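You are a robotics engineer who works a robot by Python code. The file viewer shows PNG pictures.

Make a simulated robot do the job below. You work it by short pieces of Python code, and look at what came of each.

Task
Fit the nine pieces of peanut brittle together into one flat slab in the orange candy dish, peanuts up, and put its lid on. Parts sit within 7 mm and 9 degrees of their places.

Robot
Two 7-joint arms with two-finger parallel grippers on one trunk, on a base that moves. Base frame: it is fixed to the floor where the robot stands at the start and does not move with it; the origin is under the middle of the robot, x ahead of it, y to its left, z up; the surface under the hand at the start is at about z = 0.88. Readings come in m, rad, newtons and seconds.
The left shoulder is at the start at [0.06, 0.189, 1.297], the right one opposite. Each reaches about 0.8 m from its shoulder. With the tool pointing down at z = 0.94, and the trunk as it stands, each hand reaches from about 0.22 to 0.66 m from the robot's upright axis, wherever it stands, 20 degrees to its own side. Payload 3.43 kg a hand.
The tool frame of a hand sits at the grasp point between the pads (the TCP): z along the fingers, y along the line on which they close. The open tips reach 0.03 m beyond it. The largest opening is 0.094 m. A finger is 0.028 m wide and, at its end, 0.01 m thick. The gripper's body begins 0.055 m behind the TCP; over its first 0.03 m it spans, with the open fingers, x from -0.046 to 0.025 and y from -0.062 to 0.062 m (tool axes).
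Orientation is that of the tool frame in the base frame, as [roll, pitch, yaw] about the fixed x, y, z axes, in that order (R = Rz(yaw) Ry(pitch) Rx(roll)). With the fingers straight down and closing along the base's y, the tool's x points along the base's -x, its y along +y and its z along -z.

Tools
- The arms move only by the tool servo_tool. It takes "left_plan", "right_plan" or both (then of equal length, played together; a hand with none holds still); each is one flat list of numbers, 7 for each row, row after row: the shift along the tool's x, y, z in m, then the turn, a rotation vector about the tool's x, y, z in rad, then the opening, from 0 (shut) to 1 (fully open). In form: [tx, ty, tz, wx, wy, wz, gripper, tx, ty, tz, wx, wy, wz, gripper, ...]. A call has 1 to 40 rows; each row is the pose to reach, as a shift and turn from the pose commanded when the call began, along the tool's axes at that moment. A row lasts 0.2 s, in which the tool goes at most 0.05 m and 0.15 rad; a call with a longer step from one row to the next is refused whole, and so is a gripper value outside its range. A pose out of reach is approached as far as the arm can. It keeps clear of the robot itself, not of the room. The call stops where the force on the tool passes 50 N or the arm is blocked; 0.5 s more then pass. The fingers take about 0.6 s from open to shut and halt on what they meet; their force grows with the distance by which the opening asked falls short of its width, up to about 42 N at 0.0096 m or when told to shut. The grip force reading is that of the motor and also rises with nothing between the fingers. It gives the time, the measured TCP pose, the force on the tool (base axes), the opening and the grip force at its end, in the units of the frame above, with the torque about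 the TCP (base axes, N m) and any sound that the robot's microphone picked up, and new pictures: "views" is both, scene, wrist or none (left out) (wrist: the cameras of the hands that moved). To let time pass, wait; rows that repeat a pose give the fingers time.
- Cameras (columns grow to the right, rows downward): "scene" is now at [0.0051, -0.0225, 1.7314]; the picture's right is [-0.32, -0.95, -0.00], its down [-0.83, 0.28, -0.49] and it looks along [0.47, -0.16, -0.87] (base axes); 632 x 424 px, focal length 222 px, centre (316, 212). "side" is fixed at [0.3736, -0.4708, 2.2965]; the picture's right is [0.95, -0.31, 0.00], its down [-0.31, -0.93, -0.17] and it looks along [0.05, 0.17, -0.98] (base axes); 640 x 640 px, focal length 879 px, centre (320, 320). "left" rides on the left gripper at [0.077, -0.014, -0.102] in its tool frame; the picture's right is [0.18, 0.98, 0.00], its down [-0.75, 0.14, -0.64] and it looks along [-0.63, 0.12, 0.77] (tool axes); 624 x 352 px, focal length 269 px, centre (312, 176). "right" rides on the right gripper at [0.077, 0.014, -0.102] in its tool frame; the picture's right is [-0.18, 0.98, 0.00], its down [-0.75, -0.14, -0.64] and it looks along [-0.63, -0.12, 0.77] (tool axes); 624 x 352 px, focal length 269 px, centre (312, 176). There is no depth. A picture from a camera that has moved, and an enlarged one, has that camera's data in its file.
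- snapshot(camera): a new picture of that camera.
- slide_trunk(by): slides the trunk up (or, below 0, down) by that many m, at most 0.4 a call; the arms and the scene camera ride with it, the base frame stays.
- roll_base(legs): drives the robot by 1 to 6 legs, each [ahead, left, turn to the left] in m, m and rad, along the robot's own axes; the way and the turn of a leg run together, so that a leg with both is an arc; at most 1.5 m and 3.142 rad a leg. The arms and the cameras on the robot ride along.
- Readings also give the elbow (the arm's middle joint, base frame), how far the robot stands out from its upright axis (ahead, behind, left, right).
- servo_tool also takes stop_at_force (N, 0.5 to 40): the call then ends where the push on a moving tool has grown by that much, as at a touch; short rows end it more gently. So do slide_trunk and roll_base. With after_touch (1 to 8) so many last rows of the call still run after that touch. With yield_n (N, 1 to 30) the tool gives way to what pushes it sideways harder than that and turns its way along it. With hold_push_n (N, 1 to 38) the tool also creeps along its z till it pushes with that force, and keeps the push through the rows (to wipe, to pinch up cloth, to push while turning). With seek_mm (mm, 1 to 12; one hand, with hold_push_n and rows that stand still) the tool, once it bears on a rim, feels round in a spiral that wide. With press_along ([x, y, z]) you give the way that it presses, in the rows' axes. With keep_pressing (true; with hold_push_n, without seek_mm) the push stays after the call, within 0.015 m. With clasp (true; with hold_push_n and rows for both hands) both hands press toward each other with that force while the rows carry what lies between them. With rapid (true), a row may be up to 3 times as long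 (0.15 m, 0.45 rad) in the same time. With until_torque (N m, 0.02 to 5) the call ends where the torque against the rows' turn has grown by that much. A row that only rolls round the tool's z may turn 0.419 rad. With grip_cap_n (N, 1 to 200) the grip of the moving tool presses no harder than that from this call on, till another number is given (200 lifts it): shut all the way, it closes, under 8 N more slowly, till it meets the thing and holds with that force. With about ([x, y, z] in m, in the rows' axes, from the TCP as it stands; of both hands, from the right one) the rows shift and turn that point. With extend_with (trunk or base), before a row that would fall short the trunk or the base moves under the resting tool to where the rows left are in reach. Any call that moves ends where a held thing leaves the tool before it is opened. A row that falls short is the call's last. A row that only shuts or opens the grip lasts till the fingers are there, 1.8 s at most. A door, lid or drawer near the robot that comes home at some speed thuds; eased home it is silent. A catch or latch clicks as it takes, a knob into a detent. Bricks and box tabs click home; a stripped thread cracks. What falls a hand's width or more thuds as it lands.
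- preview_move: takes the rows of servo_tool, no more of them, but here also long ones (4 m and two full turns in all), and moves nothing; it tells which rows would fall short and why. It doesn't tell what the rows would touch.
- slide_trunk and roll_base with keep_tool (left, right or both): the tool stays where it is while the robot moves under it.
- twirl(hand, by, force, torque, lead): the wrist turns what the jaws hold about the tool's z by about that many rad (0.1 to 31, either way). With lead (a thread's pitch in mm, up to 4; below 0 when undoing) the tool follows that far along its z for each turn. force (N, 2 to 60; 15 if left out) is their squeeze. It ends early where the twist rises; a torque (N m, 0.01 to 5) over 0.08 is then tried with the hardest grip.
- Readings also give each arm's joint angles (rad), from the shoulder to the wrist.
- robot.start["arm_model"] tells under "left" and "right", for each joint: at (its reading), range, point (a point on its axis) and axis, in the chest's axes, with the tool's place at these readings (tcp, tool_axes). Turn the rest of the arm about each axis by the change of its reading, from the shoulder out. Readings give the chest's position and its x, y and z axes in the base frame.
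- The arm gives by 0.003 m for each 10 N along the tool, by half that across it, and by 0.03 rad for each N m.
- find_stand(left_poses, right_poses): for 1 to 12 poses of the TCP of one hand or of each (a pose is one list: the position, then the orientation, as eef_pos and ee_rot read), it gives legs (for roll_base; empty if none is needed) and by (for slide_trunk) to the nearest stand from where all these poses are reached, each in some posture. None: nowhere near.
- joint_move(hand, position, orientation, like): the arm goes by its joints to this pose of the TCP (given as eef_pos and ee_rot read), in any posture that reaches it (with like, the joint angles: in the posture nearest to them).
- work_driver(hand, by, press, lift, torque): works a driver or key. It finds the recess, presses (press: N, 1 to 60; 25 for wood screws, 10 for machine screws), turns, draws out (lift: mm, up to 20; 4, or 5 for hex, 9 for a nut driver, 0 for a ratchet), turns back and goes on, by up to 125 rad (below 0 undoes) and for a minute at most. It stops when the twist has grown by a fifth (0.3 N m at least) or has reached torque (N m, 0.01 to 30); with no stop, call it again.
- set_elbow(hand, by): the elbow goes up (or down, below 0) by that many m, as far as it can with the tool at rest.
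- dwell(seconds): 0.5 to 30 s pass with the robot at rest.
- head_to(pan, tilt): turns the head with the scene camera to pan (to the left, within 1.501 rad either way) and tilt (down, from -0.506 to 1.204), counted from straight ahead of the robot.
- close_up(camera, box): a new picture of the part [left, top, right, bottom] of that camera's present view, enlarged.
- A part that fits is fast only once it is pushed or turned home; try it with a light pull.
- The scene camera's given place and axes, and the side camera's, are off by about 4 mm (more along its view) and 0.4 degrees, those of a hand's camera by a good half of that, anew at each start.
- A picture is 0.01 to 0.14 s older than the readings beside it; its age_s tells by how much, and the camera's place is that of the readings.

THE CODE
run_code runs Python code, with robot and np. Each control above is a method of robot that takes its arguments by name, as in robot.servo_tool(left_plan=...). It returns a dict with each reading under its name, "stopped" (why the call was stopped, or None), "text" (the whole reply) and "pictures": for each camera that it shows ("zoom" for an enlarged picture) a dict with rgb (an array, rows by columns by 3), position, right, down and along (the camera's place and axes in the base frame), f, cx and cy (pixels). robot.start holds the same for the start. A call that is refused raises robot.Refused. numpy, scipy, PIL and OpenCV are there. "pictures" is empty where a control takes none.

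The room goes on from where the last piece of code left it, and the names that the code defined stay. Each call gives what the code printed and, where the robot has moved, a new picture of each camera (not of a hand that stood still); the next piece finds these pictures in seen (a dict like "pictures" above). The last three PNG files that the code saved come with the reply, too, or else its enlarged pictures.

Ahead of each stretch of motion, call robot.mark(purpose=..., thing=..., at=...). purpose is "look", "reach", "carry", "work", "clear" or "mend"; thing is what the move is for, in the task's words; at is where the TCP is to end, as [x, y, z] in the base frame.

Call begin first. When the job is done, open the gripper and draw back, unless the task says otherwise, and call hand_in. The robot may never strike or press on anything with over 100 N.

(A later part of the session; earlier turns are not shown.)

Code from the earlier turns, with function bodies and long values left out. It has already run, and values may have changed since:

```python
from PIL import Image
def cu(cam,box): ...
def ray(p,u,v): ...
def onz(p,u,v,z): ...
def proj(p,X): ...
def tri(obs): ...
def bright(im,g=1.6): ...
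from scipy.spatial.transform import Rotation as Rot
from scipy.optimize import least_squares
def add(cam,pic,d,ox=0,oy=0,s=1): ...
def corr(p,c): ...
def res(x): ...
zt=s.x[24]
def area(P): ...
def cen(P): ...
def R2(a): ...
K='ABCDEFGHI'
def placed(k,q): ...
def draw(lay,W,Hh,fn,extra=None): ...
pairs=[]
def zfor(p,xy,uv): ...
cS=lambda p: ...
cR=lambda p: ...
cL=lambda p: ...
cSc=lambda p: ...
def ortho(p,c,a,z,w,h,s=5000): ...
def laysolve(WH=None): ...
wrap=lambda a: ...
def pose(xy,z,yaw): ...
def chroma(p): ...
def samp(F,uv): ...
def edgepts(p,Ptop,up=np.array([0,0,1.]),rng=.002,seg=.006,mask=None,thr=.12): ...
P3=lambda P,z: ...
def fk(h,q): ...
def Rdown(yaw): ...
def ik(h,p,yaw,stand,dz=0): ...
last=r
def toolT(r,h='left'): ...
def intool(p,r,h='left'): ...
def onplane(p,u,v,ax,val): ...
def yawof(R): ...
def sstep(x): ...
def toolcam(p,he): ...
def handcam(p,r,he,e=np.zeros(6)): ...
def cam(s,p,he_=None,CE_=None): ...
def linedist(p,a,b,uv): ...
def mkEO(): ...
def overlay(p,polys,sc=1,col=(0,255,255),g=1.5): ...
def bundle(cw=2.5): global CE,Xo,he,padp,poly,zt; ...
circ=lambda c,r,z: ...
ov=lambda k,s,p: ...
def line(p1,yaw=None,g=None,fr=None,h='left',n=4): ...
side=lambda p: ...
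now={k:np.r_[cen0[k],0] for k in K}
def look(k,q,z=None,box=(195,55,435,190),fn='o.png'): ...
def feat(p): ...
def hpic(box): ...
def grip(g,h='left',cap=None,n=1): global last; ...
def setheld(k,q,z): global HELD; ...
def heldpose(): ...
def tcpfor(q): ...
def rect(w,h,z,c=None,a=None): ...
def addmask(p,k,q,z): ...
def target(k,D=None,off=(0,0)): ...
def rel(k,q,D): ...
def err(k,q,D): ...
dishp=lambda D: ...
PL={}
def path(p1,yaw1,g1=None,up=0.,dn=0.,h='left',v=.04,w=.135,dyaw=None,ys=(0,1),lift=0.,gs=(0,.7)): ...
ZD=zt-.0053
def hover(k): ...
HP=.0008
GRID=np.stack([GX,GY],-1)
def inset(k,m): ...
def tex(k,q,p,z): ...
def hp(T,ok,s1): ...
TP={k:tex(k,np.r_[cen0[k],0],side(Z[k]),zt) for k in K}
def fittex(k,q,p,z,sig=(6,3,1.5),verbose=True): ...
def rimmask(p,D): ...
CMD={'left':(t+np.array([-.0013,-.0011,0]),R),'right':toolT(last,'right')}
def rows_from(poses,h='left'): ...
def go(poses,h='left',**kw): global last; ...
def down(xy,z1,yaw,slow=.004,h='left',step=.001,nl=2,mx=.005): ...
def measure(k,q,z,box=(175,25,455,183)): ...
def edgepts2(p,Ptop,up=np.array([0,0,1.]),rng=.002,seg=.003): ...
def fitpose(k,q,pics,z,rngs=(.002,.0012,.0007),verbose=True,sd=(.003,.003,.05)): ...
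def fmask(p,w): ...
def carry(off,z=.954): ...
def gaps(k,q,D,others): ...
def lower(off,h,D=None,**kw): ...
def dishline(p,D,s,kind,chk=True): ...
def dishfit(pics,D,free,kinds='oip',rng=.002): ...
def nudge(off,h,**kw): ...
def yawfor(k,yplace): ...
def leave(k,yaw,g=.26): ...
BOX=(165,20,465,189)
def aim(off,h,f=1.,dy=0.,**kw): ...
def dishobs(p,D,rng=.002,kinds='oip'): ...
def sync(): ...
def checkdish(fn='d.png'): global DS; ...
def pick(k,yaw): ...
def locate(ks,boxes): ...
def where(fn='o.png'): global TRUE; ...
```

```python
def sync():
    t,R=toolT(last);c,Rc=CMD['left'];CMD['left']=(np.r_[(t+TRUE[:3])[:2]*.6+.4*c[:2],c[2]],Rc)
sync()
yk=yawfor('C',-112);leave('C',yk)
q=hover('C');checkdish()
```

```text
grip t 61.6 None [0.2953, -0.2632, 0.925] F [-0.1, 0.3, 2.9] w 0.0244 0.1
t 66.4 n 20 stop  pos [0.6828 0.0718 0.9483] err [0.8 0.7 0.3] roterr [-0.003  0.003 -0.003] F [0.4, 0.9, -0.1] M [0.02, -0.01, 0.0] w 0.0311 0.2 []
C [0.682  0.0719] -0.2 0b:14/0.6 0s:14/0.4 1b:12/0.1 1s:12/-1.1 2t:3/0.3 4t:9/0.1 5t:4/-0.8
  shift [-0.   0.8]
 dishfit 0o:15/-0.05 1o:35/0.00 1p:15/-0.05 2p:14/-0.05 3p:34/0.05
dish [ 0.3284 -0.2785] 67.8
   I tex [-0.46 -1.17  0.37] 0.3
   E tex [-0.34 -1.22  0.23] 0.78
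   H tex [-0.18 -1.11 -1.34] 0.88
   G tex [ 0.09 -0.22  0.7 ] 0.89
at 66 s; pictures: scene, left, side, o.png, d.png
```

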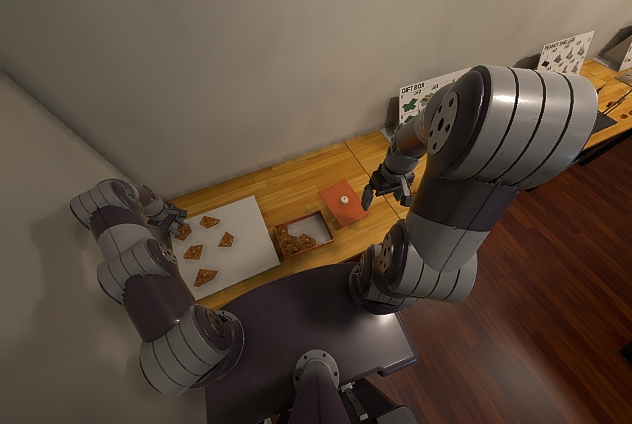

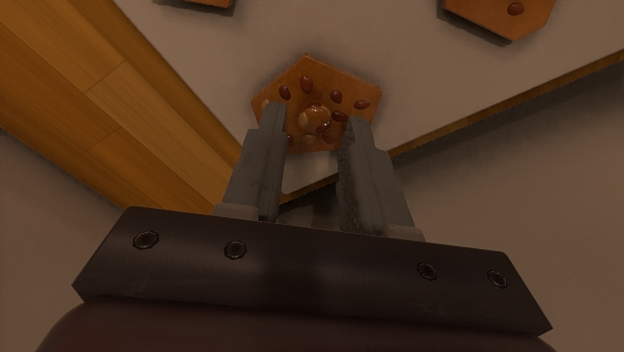

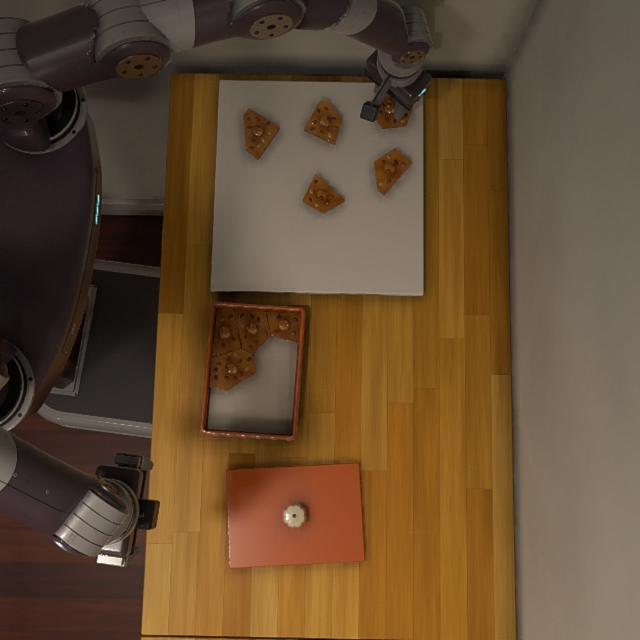

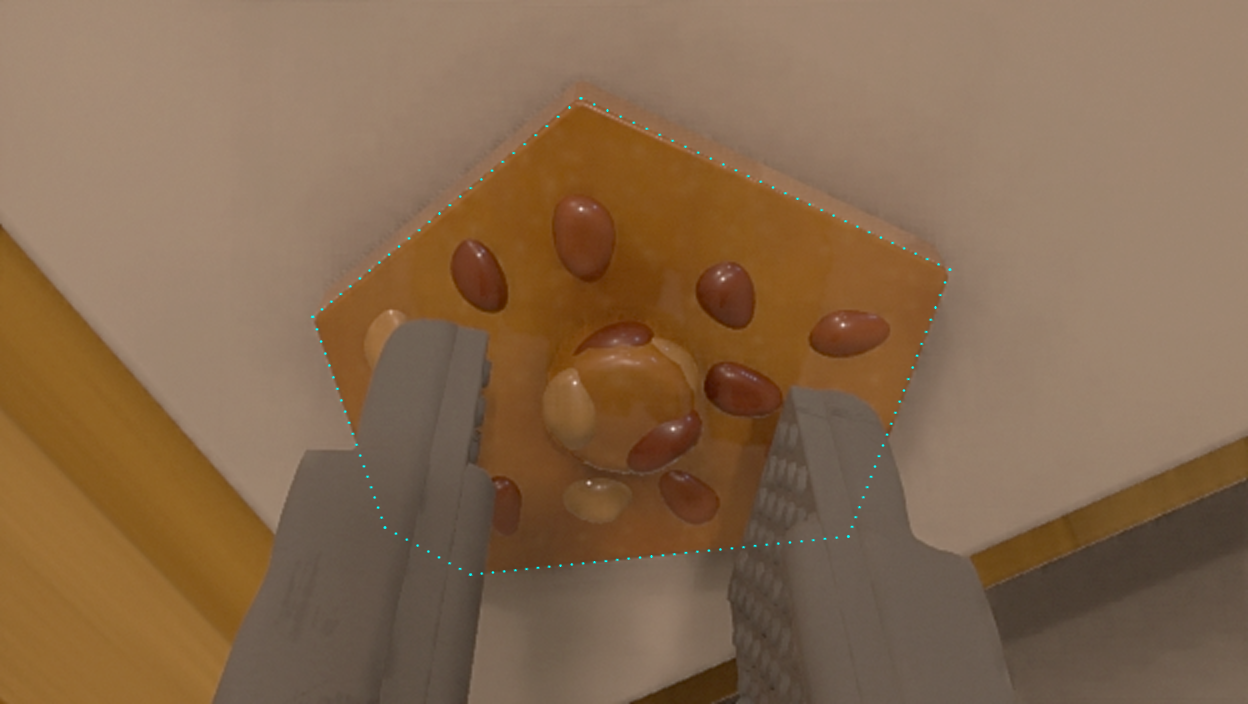

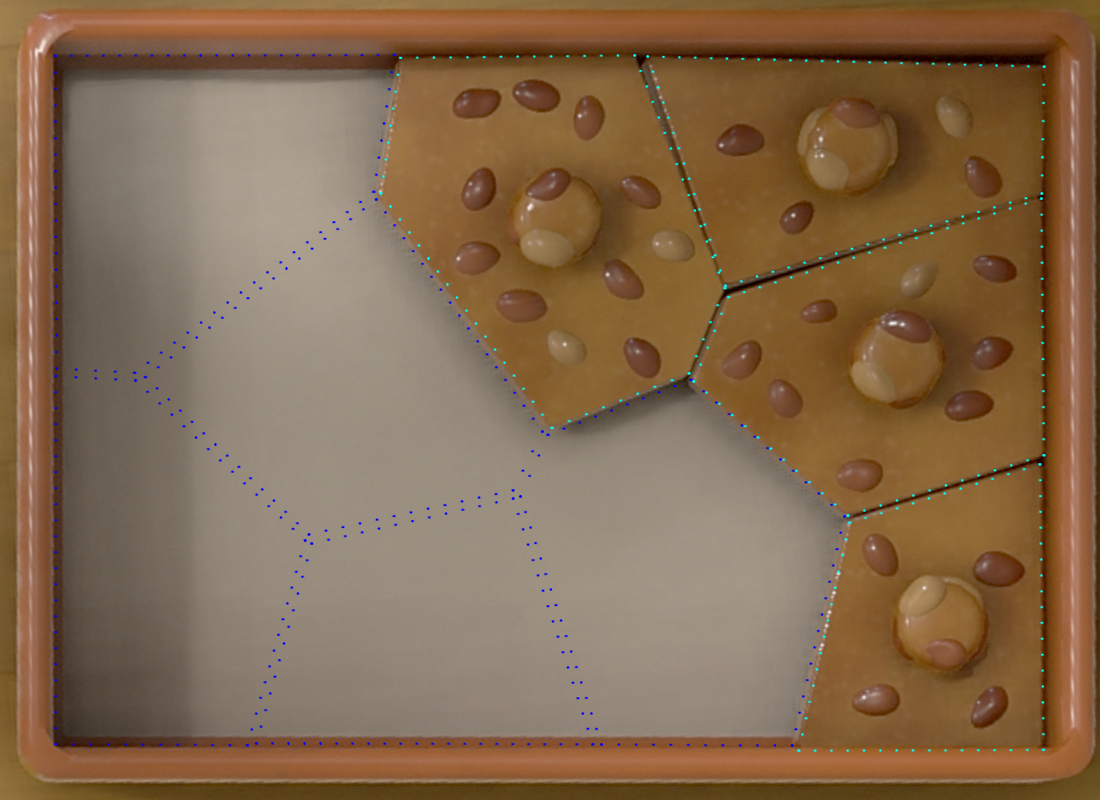

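```python
def pick(k,yaw):
    p=hpic(BOX);q=fitpose(k,now[k],[p],zt,rngs=(.004,.002,.0012,.0007));t,R=toolT(last)
    assert np.linalg.norm(q[:2]-now[k][:2])<.005 and len(edgepts2(p,P3(placed(k,q),zt),rng=.0006))>15
    e=locate([j for j in K if j not in PL],[BOX,(0,0,330,186),(294,0,624,186),(0,120,330,306),(294,120,624,306)])
    c,Rc=CMD['left'];CMD['left']=(t+e[:3],Rc)
    r=go(down(now[k][:2],zt+.0318,yaw,slow=.002),stop_at_force=2.5);dz=.0312 if r['stopped'] else .0318
    t,R=toolT(last);z=t[2]-dz;p=hpic(BOX);q=fitpose(k,np.r_[t[:2],q[2]],[p],z,rngs=(.003,.0012,.0007));d=R2(-yawof(R))@(q[:2]-t[:2]);a=q[2]-yawof(R);print('knob in hand frame',(d*1000).round(1))
    assert len(edgepts2(p,P3(placed(k,q),z),rng=.0006))>15 and np.linalg.norm(d)<.003 and t[2]<.9325
    e=locate([j for j in K if j not in PL],[BOX,(0,0,330,186),(294,0,624,186),(0,120,330,306),(294,120,624,306)]);dz=max(.0308,t[2]+e[2]-zt)
    assert dz<.033
    grip(0,cap=16)
    t,R=toolT(last);z=t[2]-dz;p=hpic(BOX);q=fitpose(k,np.r_[t[:2]+R2(yawof(R))@[d[0],0],a+yawof(R)],[p],z,sd=(.001,.001,.004));setheld(k,q,z)
    Image.fromarray(overlay(p,[P3(placed(k,q),z)],2)).save('g.png')
    assert .015<last['left_width']<.0195
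def bestspot(k,xr=(-.004,.001),yr=(-.003,.003)):
    o={j:rel(j,PL[j],DS) for j in PL}
    for x in np.arange(xr[0],xr[1]+1e-6,.001):
        b=max(((min(min(v) for v in gaps(k,target(k,DS,(x,y))+[0,0,a],DS,o).values())-abs(a)*10,y,a) for y in np.arange(yr[0],yr[1],.0002) for a in np.radians([-1,-.5,0,.5,1])))
        print(round(x*1000,1),round(b[1]*1000,1),np.degrees(b[2]),gaps(k,target(k,DS,(x,b[1]))+[0,0,b[2]],DS,o))
bestspot('C')
pick('C',yk)
carry((-.003,.0008));where()
```

```text
-4.0 -0.6 0.5 {'I': [5.0, 5.2], 'E': [3.5, 3.4], 'G': [0.3, 0.2], 'wall0': [0.4, 0.5]}
-3.0 -0.4 0.5 {'I': [4.1, 4.3], 'E': [2.7, 2.6], 'G': [0.5, 0.4], 'wall0': [0.6, 0.7]}
-2.0 -0.2 0.5 {'I': [3.2, 3.3], 'E': [1.9, 1.8], 'G': [0.7, 0.6], 'wall0': [0.8, 0.9]}
-1.0 0.0 0.5 {'I': [2.2, 2.4], 'E': [1.1, 1.0], 'G': [0.9, 0.8], 'wall0': [1.0, 1.1]}
0.0 -0.4 0.5 {'I': [1.2, 1.3], 'E': [0.7, 0.7], 'G': [1.6, 1.5], 'wall0': [0.6, 0.7]}
1.0 -0.6 0.5 {'I': [0.2, 0.3], 'E': [0.2, 0.2], 'G': [2.1, 2.1], 'wall0': [0.4, 0.5]}
C [0.682  0.0719] -0.2 0b:14/0.5 0s:14/0.4 1b:12/0.3 1s:12/-0.8 2t:3/0.2 4t:9/0.1 5t:4/-0.6
corr [-0.1 -0.7 -0.1 -1.  -2.6  0.6] true [0.6827 0.0711 0.9482] dz 0.0498 B2s:12/0.1 B3t:3/0.5 B4t:3/-0.1 C0b:31/0.6 C0s:31/0.9 C1b:25/0.2 C1s:25/-0.8 C2t:6/0.4 C4t:39/0.0 C5t:8/-0.6 D3t:3/1.5
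t 68.1 n 7 stop  pos [0.6821 0.0704 0.9295] err [ 0.1 -0.7 -0.7] roterr [-0.003  0.003 -0.003] F [-0.2, -0.5, 1.2] M [0.0, -0.01, -0.02] w 0.0311 0.2 []
C [0.6824 0.0706] -0.2 0b:14/0.5 0s:14/0.2 1b:12/0.5 1s:9/-1.1 4t:9/0.4 5t:4/-0.9
knob in hand frame [0.4 0. ]
corr [-0.3  0.6  0.7 -0.6 -1.9  1.6] true [0.6818 0.071  0.9302] dz 0.0318 B1b:1/0.3 B1s:1/-2.0 B2s:12/0.2 B3t:3/0.9 B4t:4/-0.1 C0b:31/0.9 C0s:31/1.0 C1b:25/0.4 C1s:17/-1.0 C4t:39/0.1 C5t:9/-0.6 D3t:8/0.4 D4b:1/-0.8 D4s:1/-2.1
grip t 69.3 None [0.6811, 0.0713, 0.9297] F [-0.6, 0.1, 0.7] w 0.0168 15.9
C [0.6822 0.0719] -1.0 0b:14/0.6 0s:14/0.2 1b:12/0.0 1s:12/-1.3 2t:5/0.2 4t:2/0.4 5t:5/-0.5
held C [ 1.3  -0.05] -31.3 0.0318
every row is in reach
t 75.4 n 25 stop  pos [ 0.3688 -0.2674  0.9521] err [-0.1  0.7 -1.9] roterr [ 0.002 -0.001  0.001] F [0.8, -1.5, 0.0] M [-0.01, 0.0, -0.04] w 0.0168 15.4 []
corr [-0.1 -1.1  0.5  0.3  0.7  0.8] 1o:21/-1.3 1p:7/0.2 3o:9/0.3 E1t:12/0.3 G0t:6/-0.2 G1t:14/-1.0 G2s:1/-1.3 I2t:14/-1.0 [('E', [0.6, 0.5]), ('H', [-0.3, 0.6]), ('G', [-0.6, 0.9])]
over floor 27.2 27.8 err seen [-3.37  0.79  0.11] err read [-2.34  1.12  0.06] true-cmd [-0.1 -0.5 -1.1]
gaps seen {'I': [4.9, 4.8], 'E': [2.2, 1.8], 'G': [-0.6, -0.9], 'wall0': [1.9, 1.7]}
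at 75 s; pictures: scene, left, side, g.png, o.png
```

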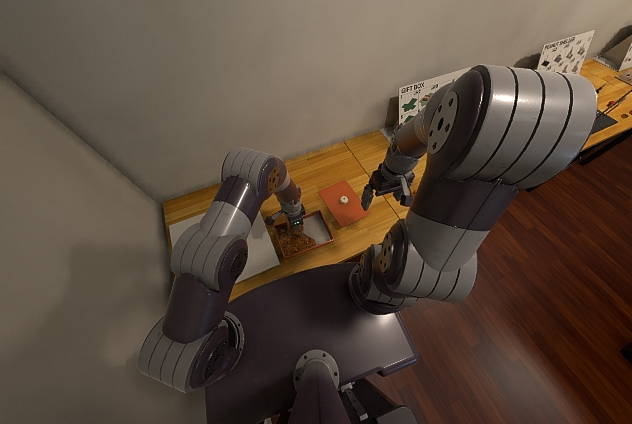

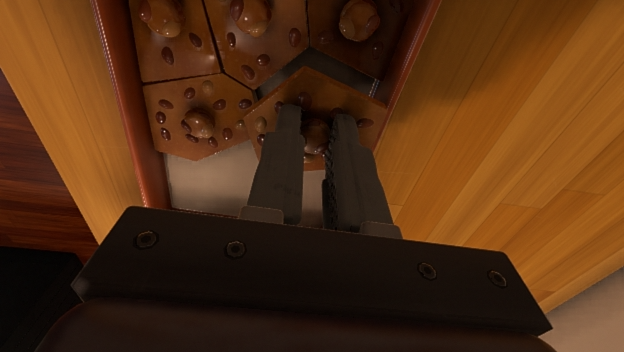

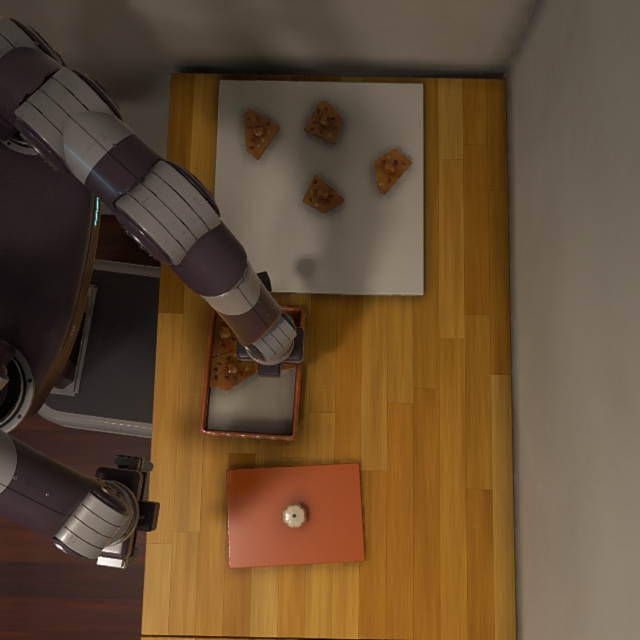

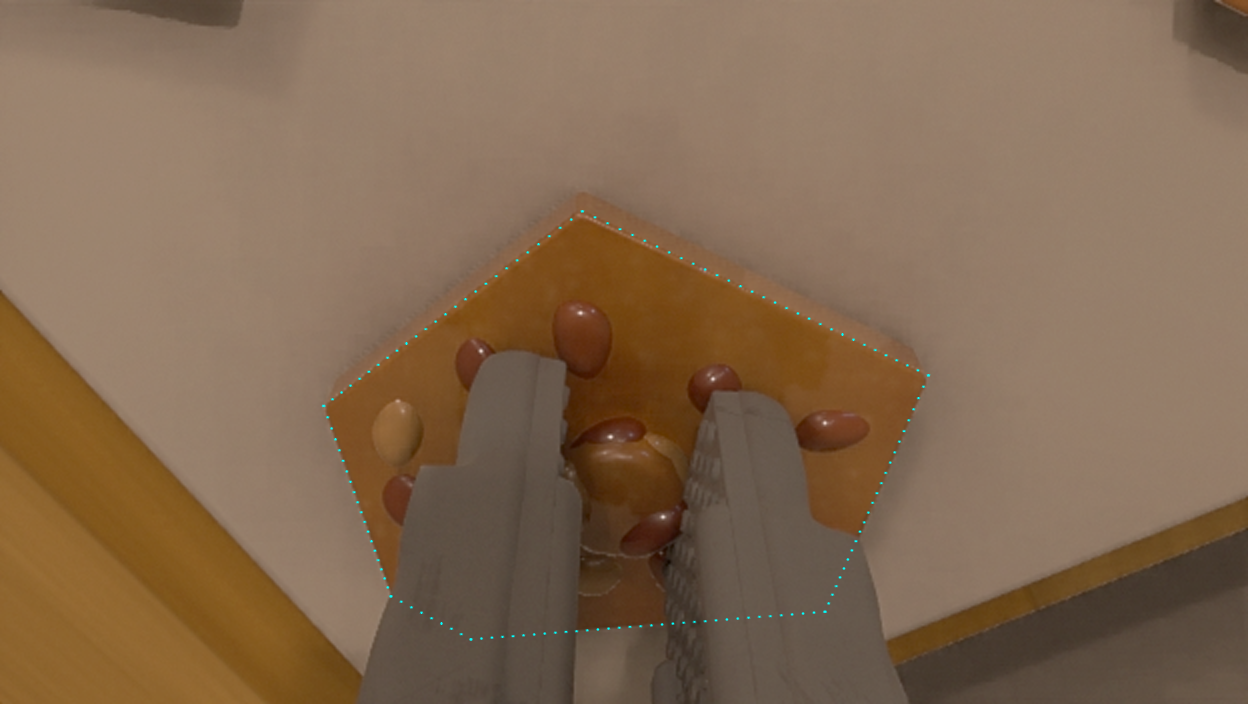

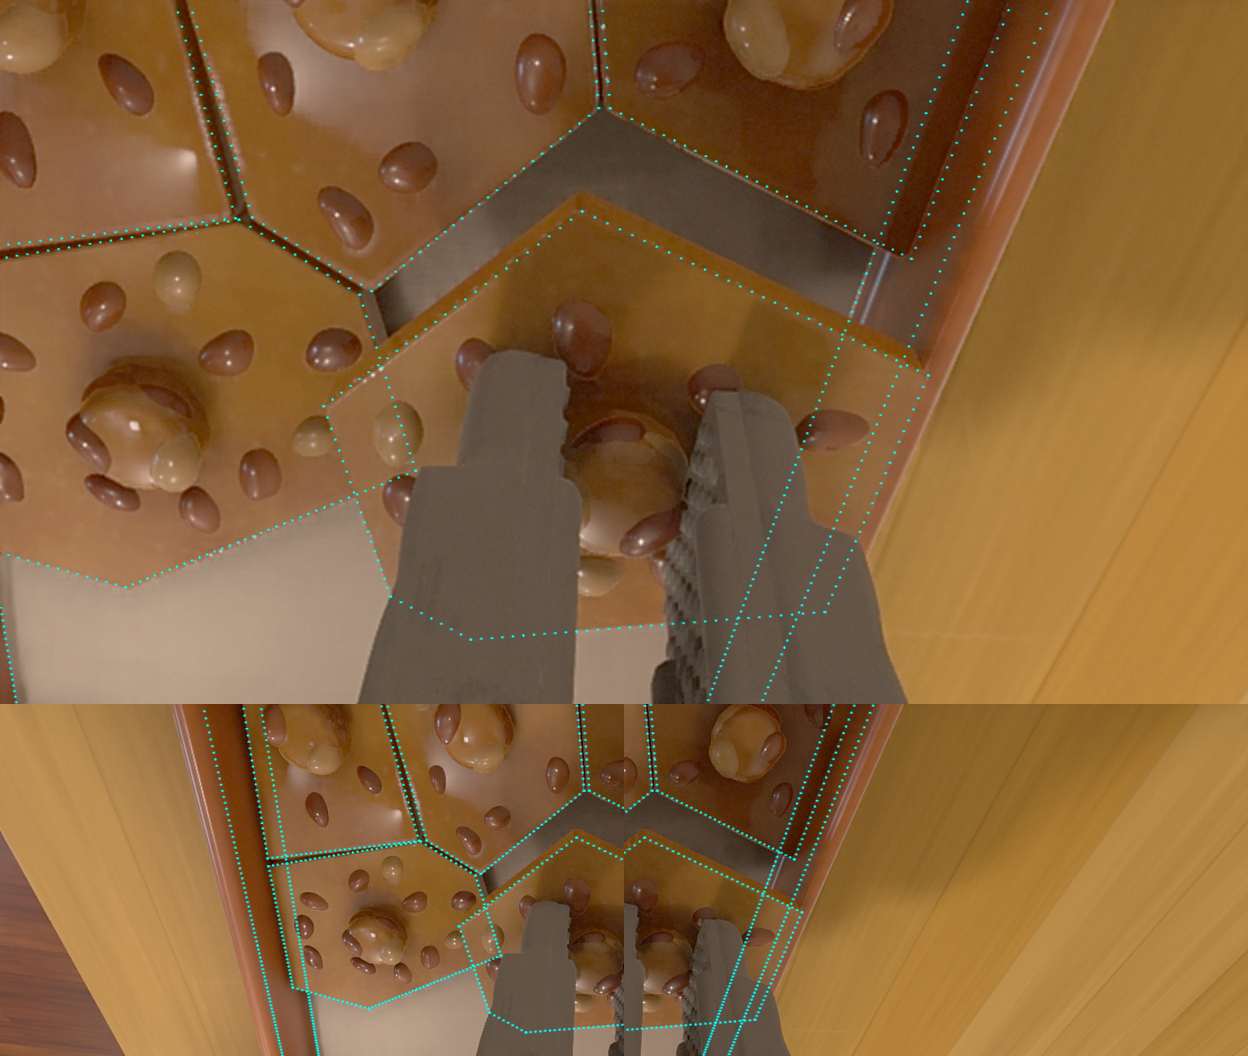

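```python
aim((-.0011,.0003),.0105,f=.8,dy=np.radians(.4),slow=.002,step=.002);where()
```

```text
t 76.7 n 5 stop  pos [ 0.3698 -0.2649  0.9341] err [-0.3  1.3 -1.7] roterr [ 0.002 -0.001 -0.005] F [0.4, 0.4, -0.1] M [-0.01, 0.01, 0.0] w 0.0168 15.5 []
corr [ 0.4 -1.1  0.3  0.2  0.2 -0. ] 1o:19/-2.2 1p:3/-0.3 3o:18/0.7 G0t:3/-0.4 G1t:15/-0.9 [('E', [0.6, -0.2]), ('H', [-0.3, 0.2]), ('G', [-0.3, 1.1])]
over floor 9.2 9.5 err seen [-0.5   0.31  0.06] err read [0.35 1.14 0.06] true-cmd [ 0.2 -0.  -1.1]
gaps seen {'I': [2.1, 1.8], 'E': [0.6, 0.3], 'G': [0.9, 0.6], 'wall0': [1.4, 1.2]}
at 77 s; pictures: scene, left, side, o.png
```

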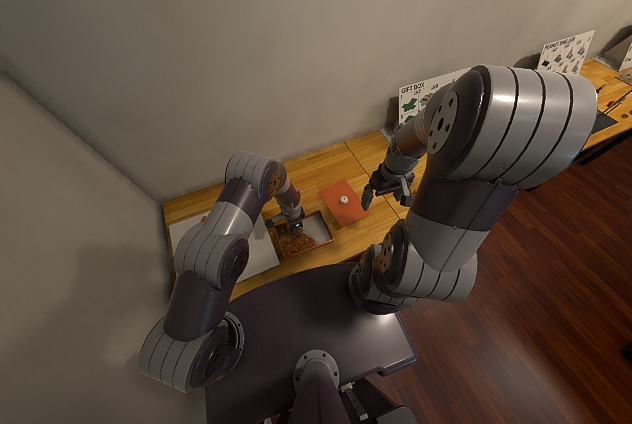

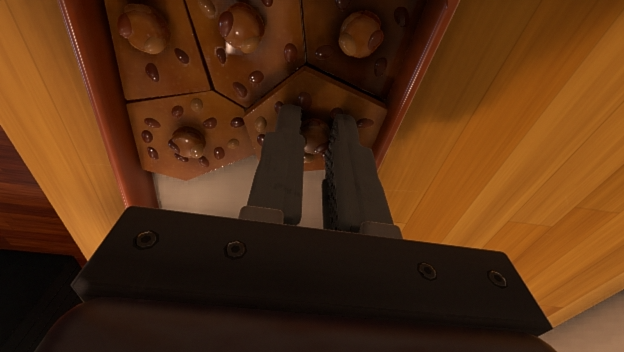

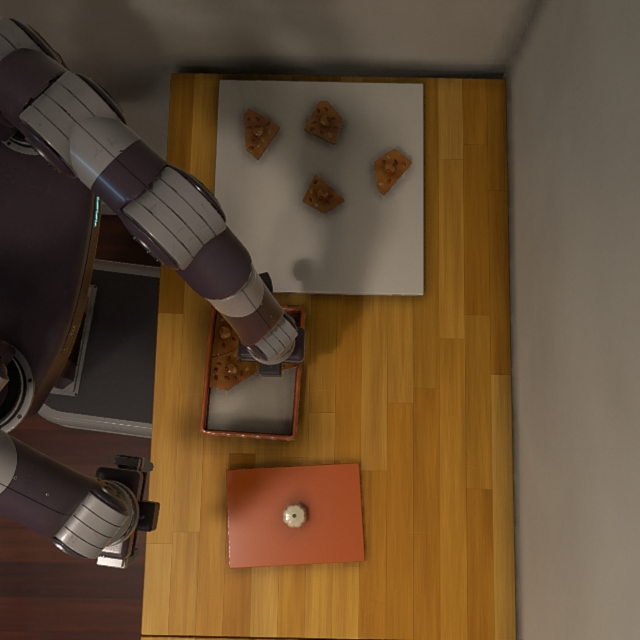

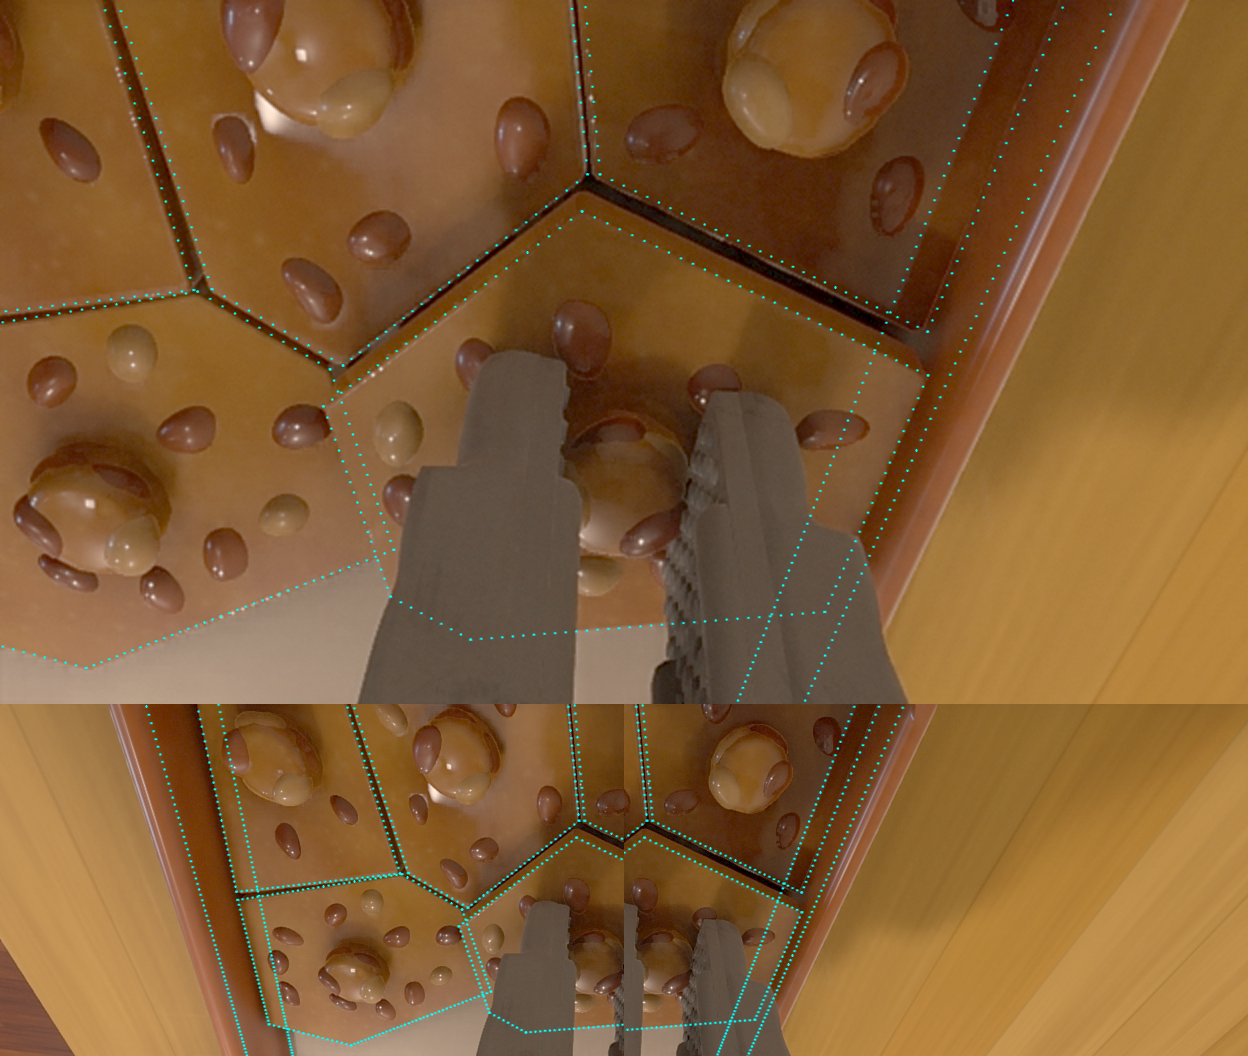

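```python
def insert(off1,off2,dy=0.):
    t,R=toolT(last);c,Rc=CMD['left'];d=c-t-TRUE[:3];h0=t[2]+TRUE[2]-HELD['dz']-ZD;k=HELD['k']
    hs=[h0-.0007]
    while hs[-1]>-.0016:
        h=hs[-1];hs.append(h-(.0012 if h>.0065 else .002 if h>.003 else .001))
    ps=[]
    for h in hs:
        f=np.clip((.006-h)/.004,0,1);xy,y=tcpfor(target(k,DS,np.array(off1)*(1-f)+f*np.array(off2)))
        ps.append((np.r_[xy,ZD+HELD['dz']+h]+d,Rot.from_euler('z',wrap(y+dy-yawof(R)-TRUE[5])).as_matrix()@Rc,0))
    go(ps,stop_at_force=2.5)
insert((-.0007,-.0001),(-.0001,-.0004),np.radians(.3));where()
```

```text
t 78.5 n 10 stop stopped in row 7 (left hand): the force on the tool changed by as much pos [ 0.3708 -0.2654  0.9289] err [-0.1  0.5  0. ] roterr [0.004 0.001 0.002] F [-2.1, 0.4, -1.6] M [-0.01, 0.04, -0.02] w 0.0168 15.7 []
corr [ 0.1 -1.3 -0.3  0.2 -0.2  0. ] 1o:16/-2.7 1p:2/-0.1 3o:19/-0.3 G0t:2/-0.7 G1t:13/-1.7 [('E', [0.4, -0.1]), ('H', [-0.1, 0.4]), ('G', [-0.2, 0.9])]
over floor 4.0 3.7 err seen [-0.94 -0.58  0.58] err read [0.27 0.02 0.58] true-cmd [ 0.  -0.9 -0.3]
gaps seen {'I': [2.0, 2.2], 'E': [1.5, 1.5], 'G': [1.4, 1.4], 'wall0': [0.4, 0.5]}
at 79 s; pictures: scene, left, side, o.png
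```

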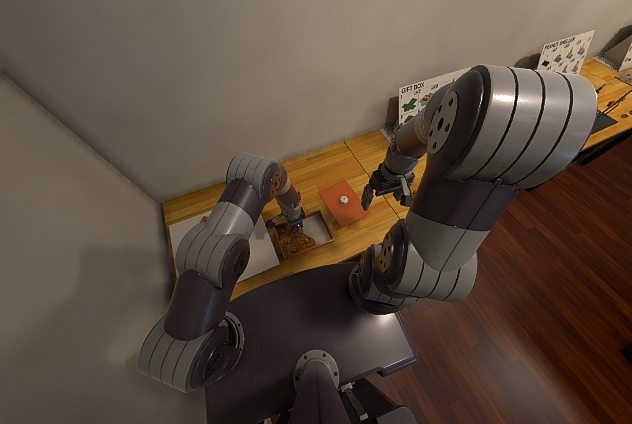

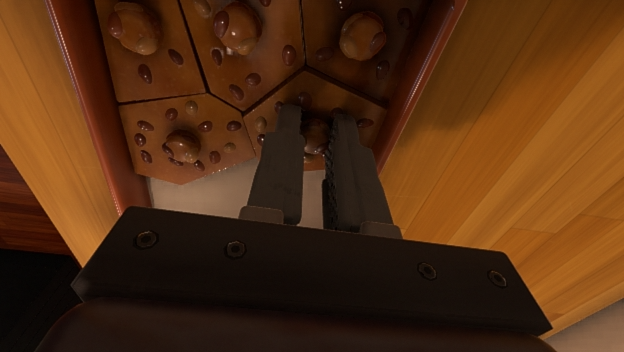

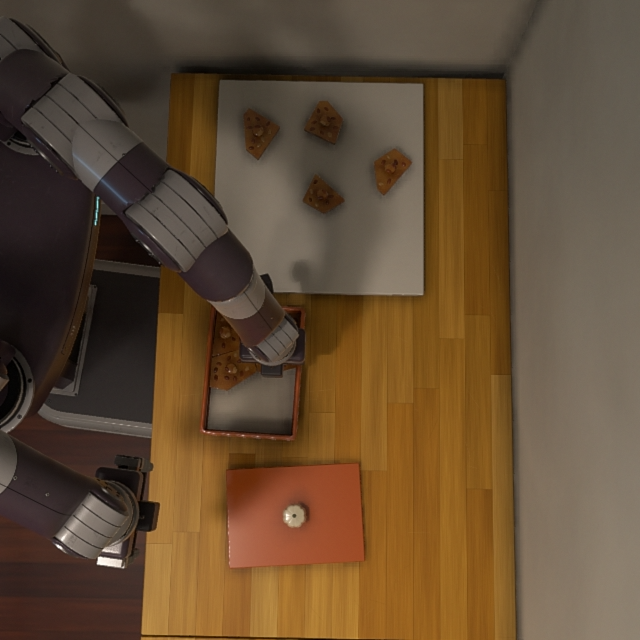

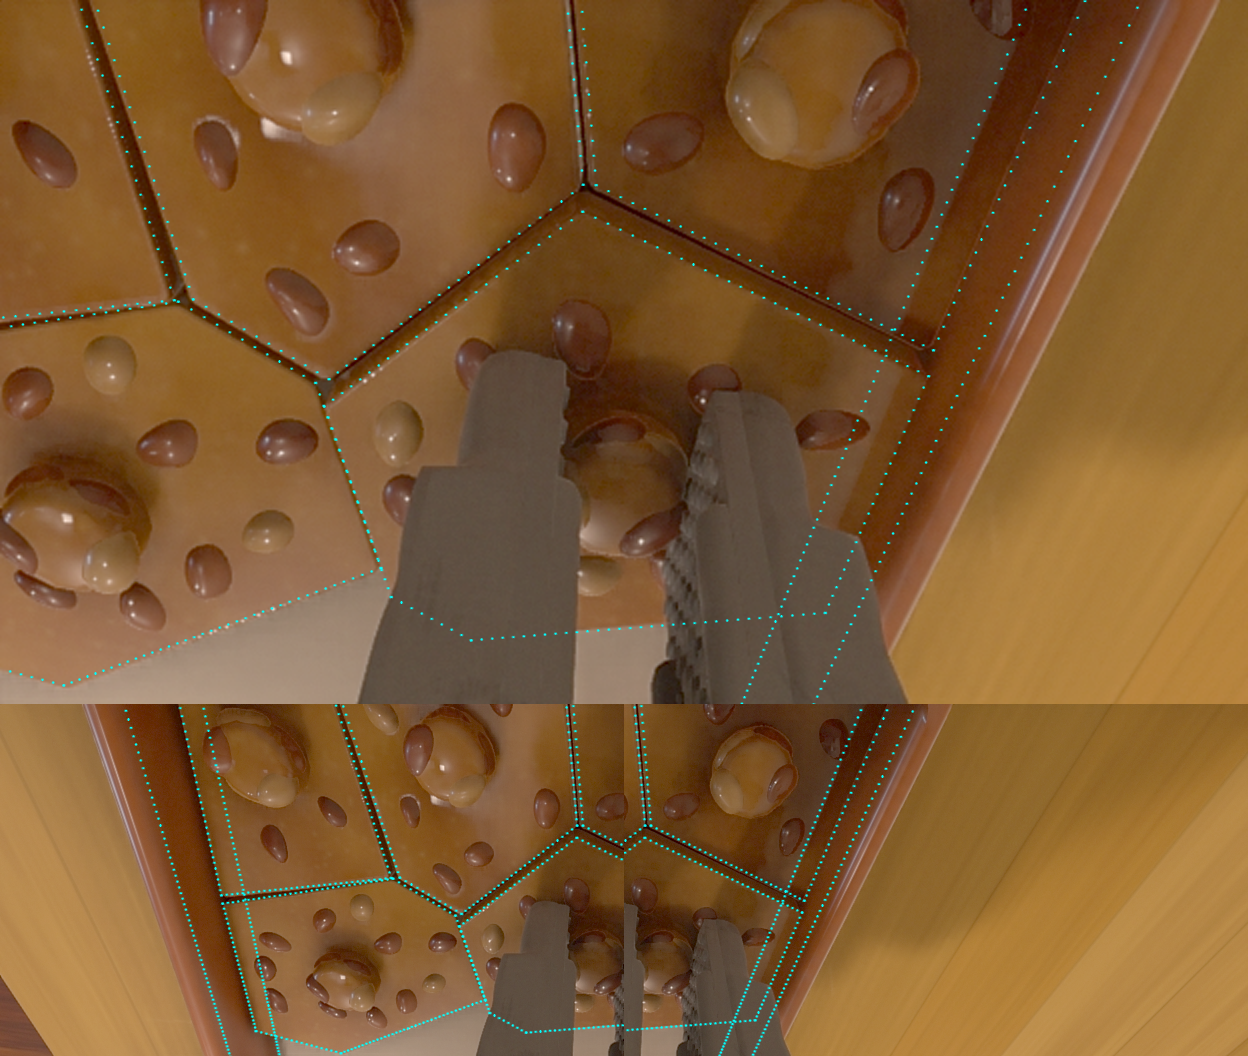

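```python
insert((-.0002,.0002),(-.0002,.0002),np.radians(.3));where()
```

```text
t 80.5 n 6 stop stopped in row 6 (left hand): the force on the tool changed by as much pos [ 0.3706 -0.2655  0.9239] err [ 0.1 -0.7  0. ] roterr [ 0.002 -0.001  0.006] F [-0.2, -0.3, -0.4] M [-0.03, 0.05, 0.02] w 0.0168 15.8 []
corr [ 0.3 -1.   0.4  0.   0.3 -1.7] 1p:1/-0.3 3o:19/-0.1 G1t:5/-1.9 [('E', [1.6, 0.9]), ('H', [-0.4, -0.5]), ('G', [-0.6, 0.4])]
over floor -1.0 -0.6 err seen [-0.72 -0.46  0.48] err read [0.1  0.16 0.58] true-cmd [ 0.4 -1.5  0.4]
gaps seen {'I': [1.9, 2.0], 'E': [1.2, 1.2], 'G': [1.4, 1.3], 'wall0': [0.5, 0.6]}
at 80 s; pictures: scene, left, side, o.png
```

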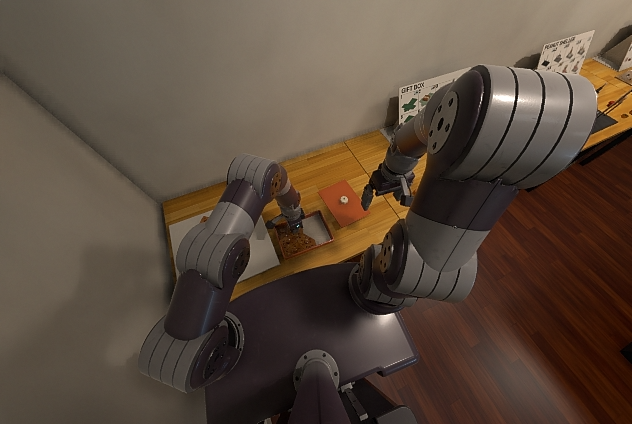

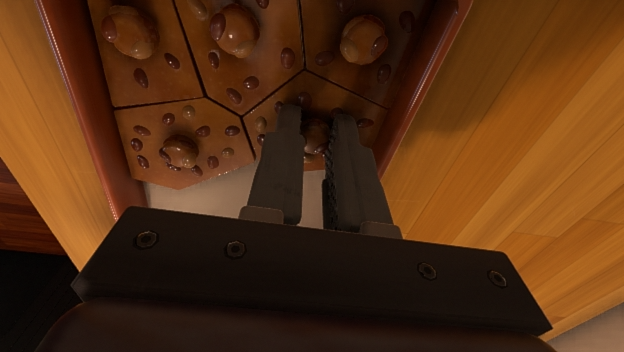

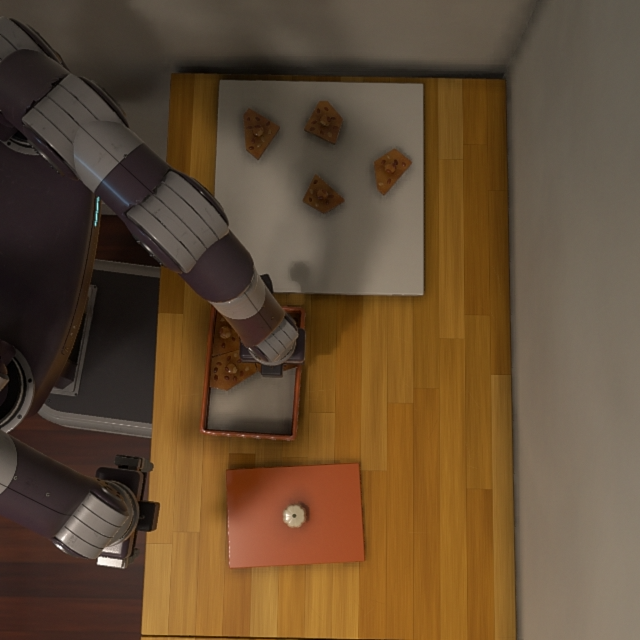

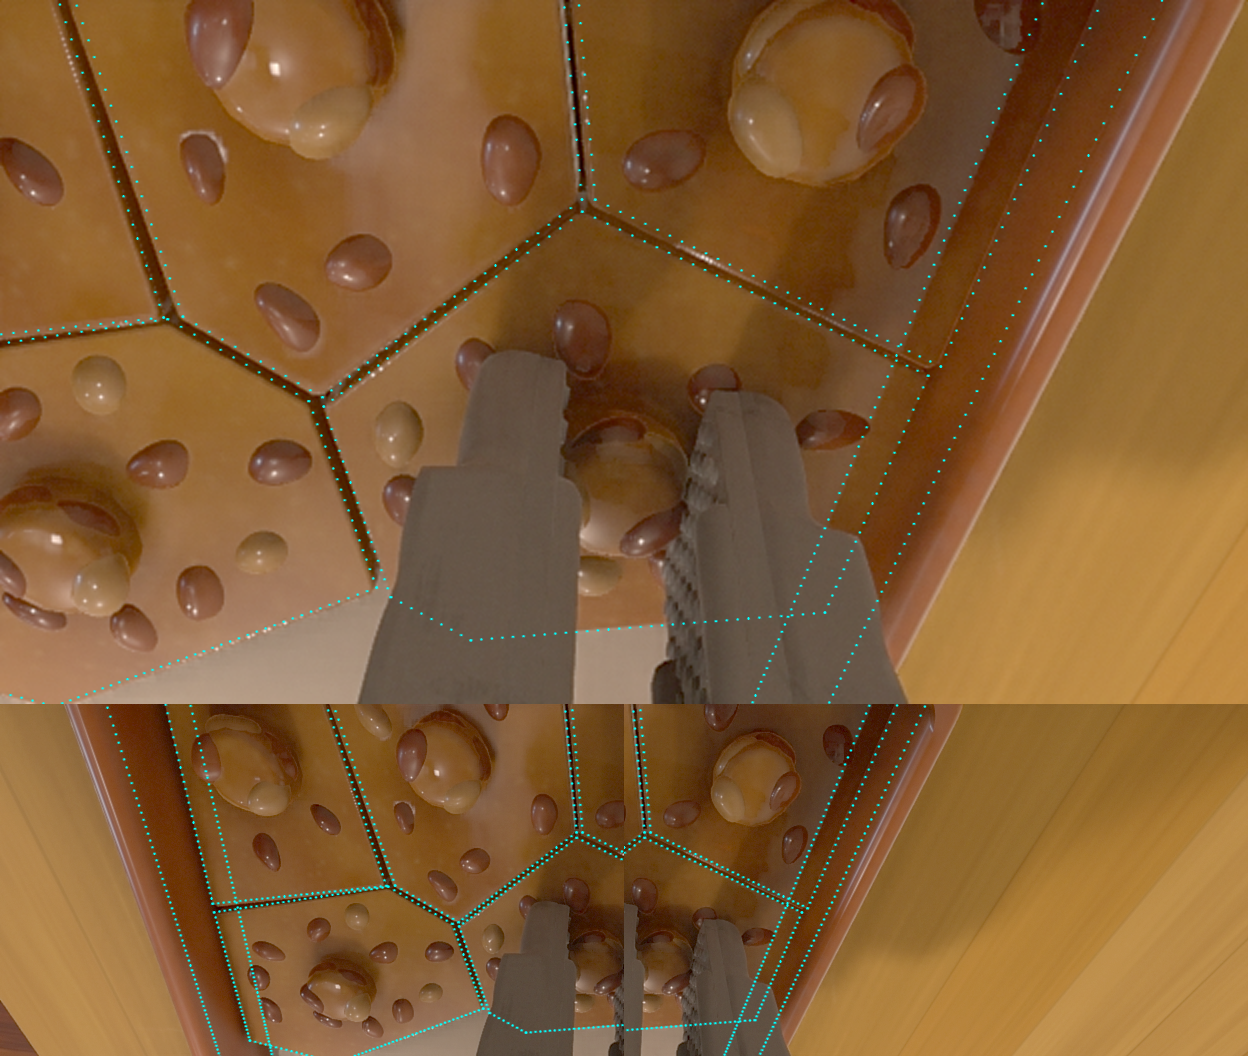

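```python
sync()
yk=yawfor('F',-22.2);leave('F',yk)
q=hover('F');checkdish()
```

```text
grip t 81.1 None [0.3707, -0.2649, 0.9244] F [0.4, -0.1, -0.1] w 0.0246 0.1
t 86.4 n 24 stop  pos [ 0.5244 -0.0342  0.9473] err [-0.5  1.2 -0.7] roterr [-0.003  0.001 -0.001] F [0.0, 0.0, -0.6] M [0.01, -0.02, -0.01] w 0.0336 0.0 []
F [ 0.5242 -0.0348] -0.1 0b:12/0.1 0s:12/1.6 1s:3/-0.9 2t:10/0.2 3t:7/-0.0
  shift [-0.6  0.7]
 dishfit 0o:15/-0.05 1o:35/0.05 1p:14/-0.05 2p:14/-0.05 3p:36/0.00
dish [ 0.3285 -0.2785] 67.79
   I tex [-0.5  -1.11  0.78] 0.37
   E tex [ 0.1  -0.78  0.38] 0.78
   H tex [-0.17 -0.91 -1.1 ] 0.88
   G tex [ 0.08 -0.2   0.71] 0.89
   C tex [-0.14 -0.49  1.  ] 0.61
at 86 s; pictures: scene, left, side, o.png, d.png
```

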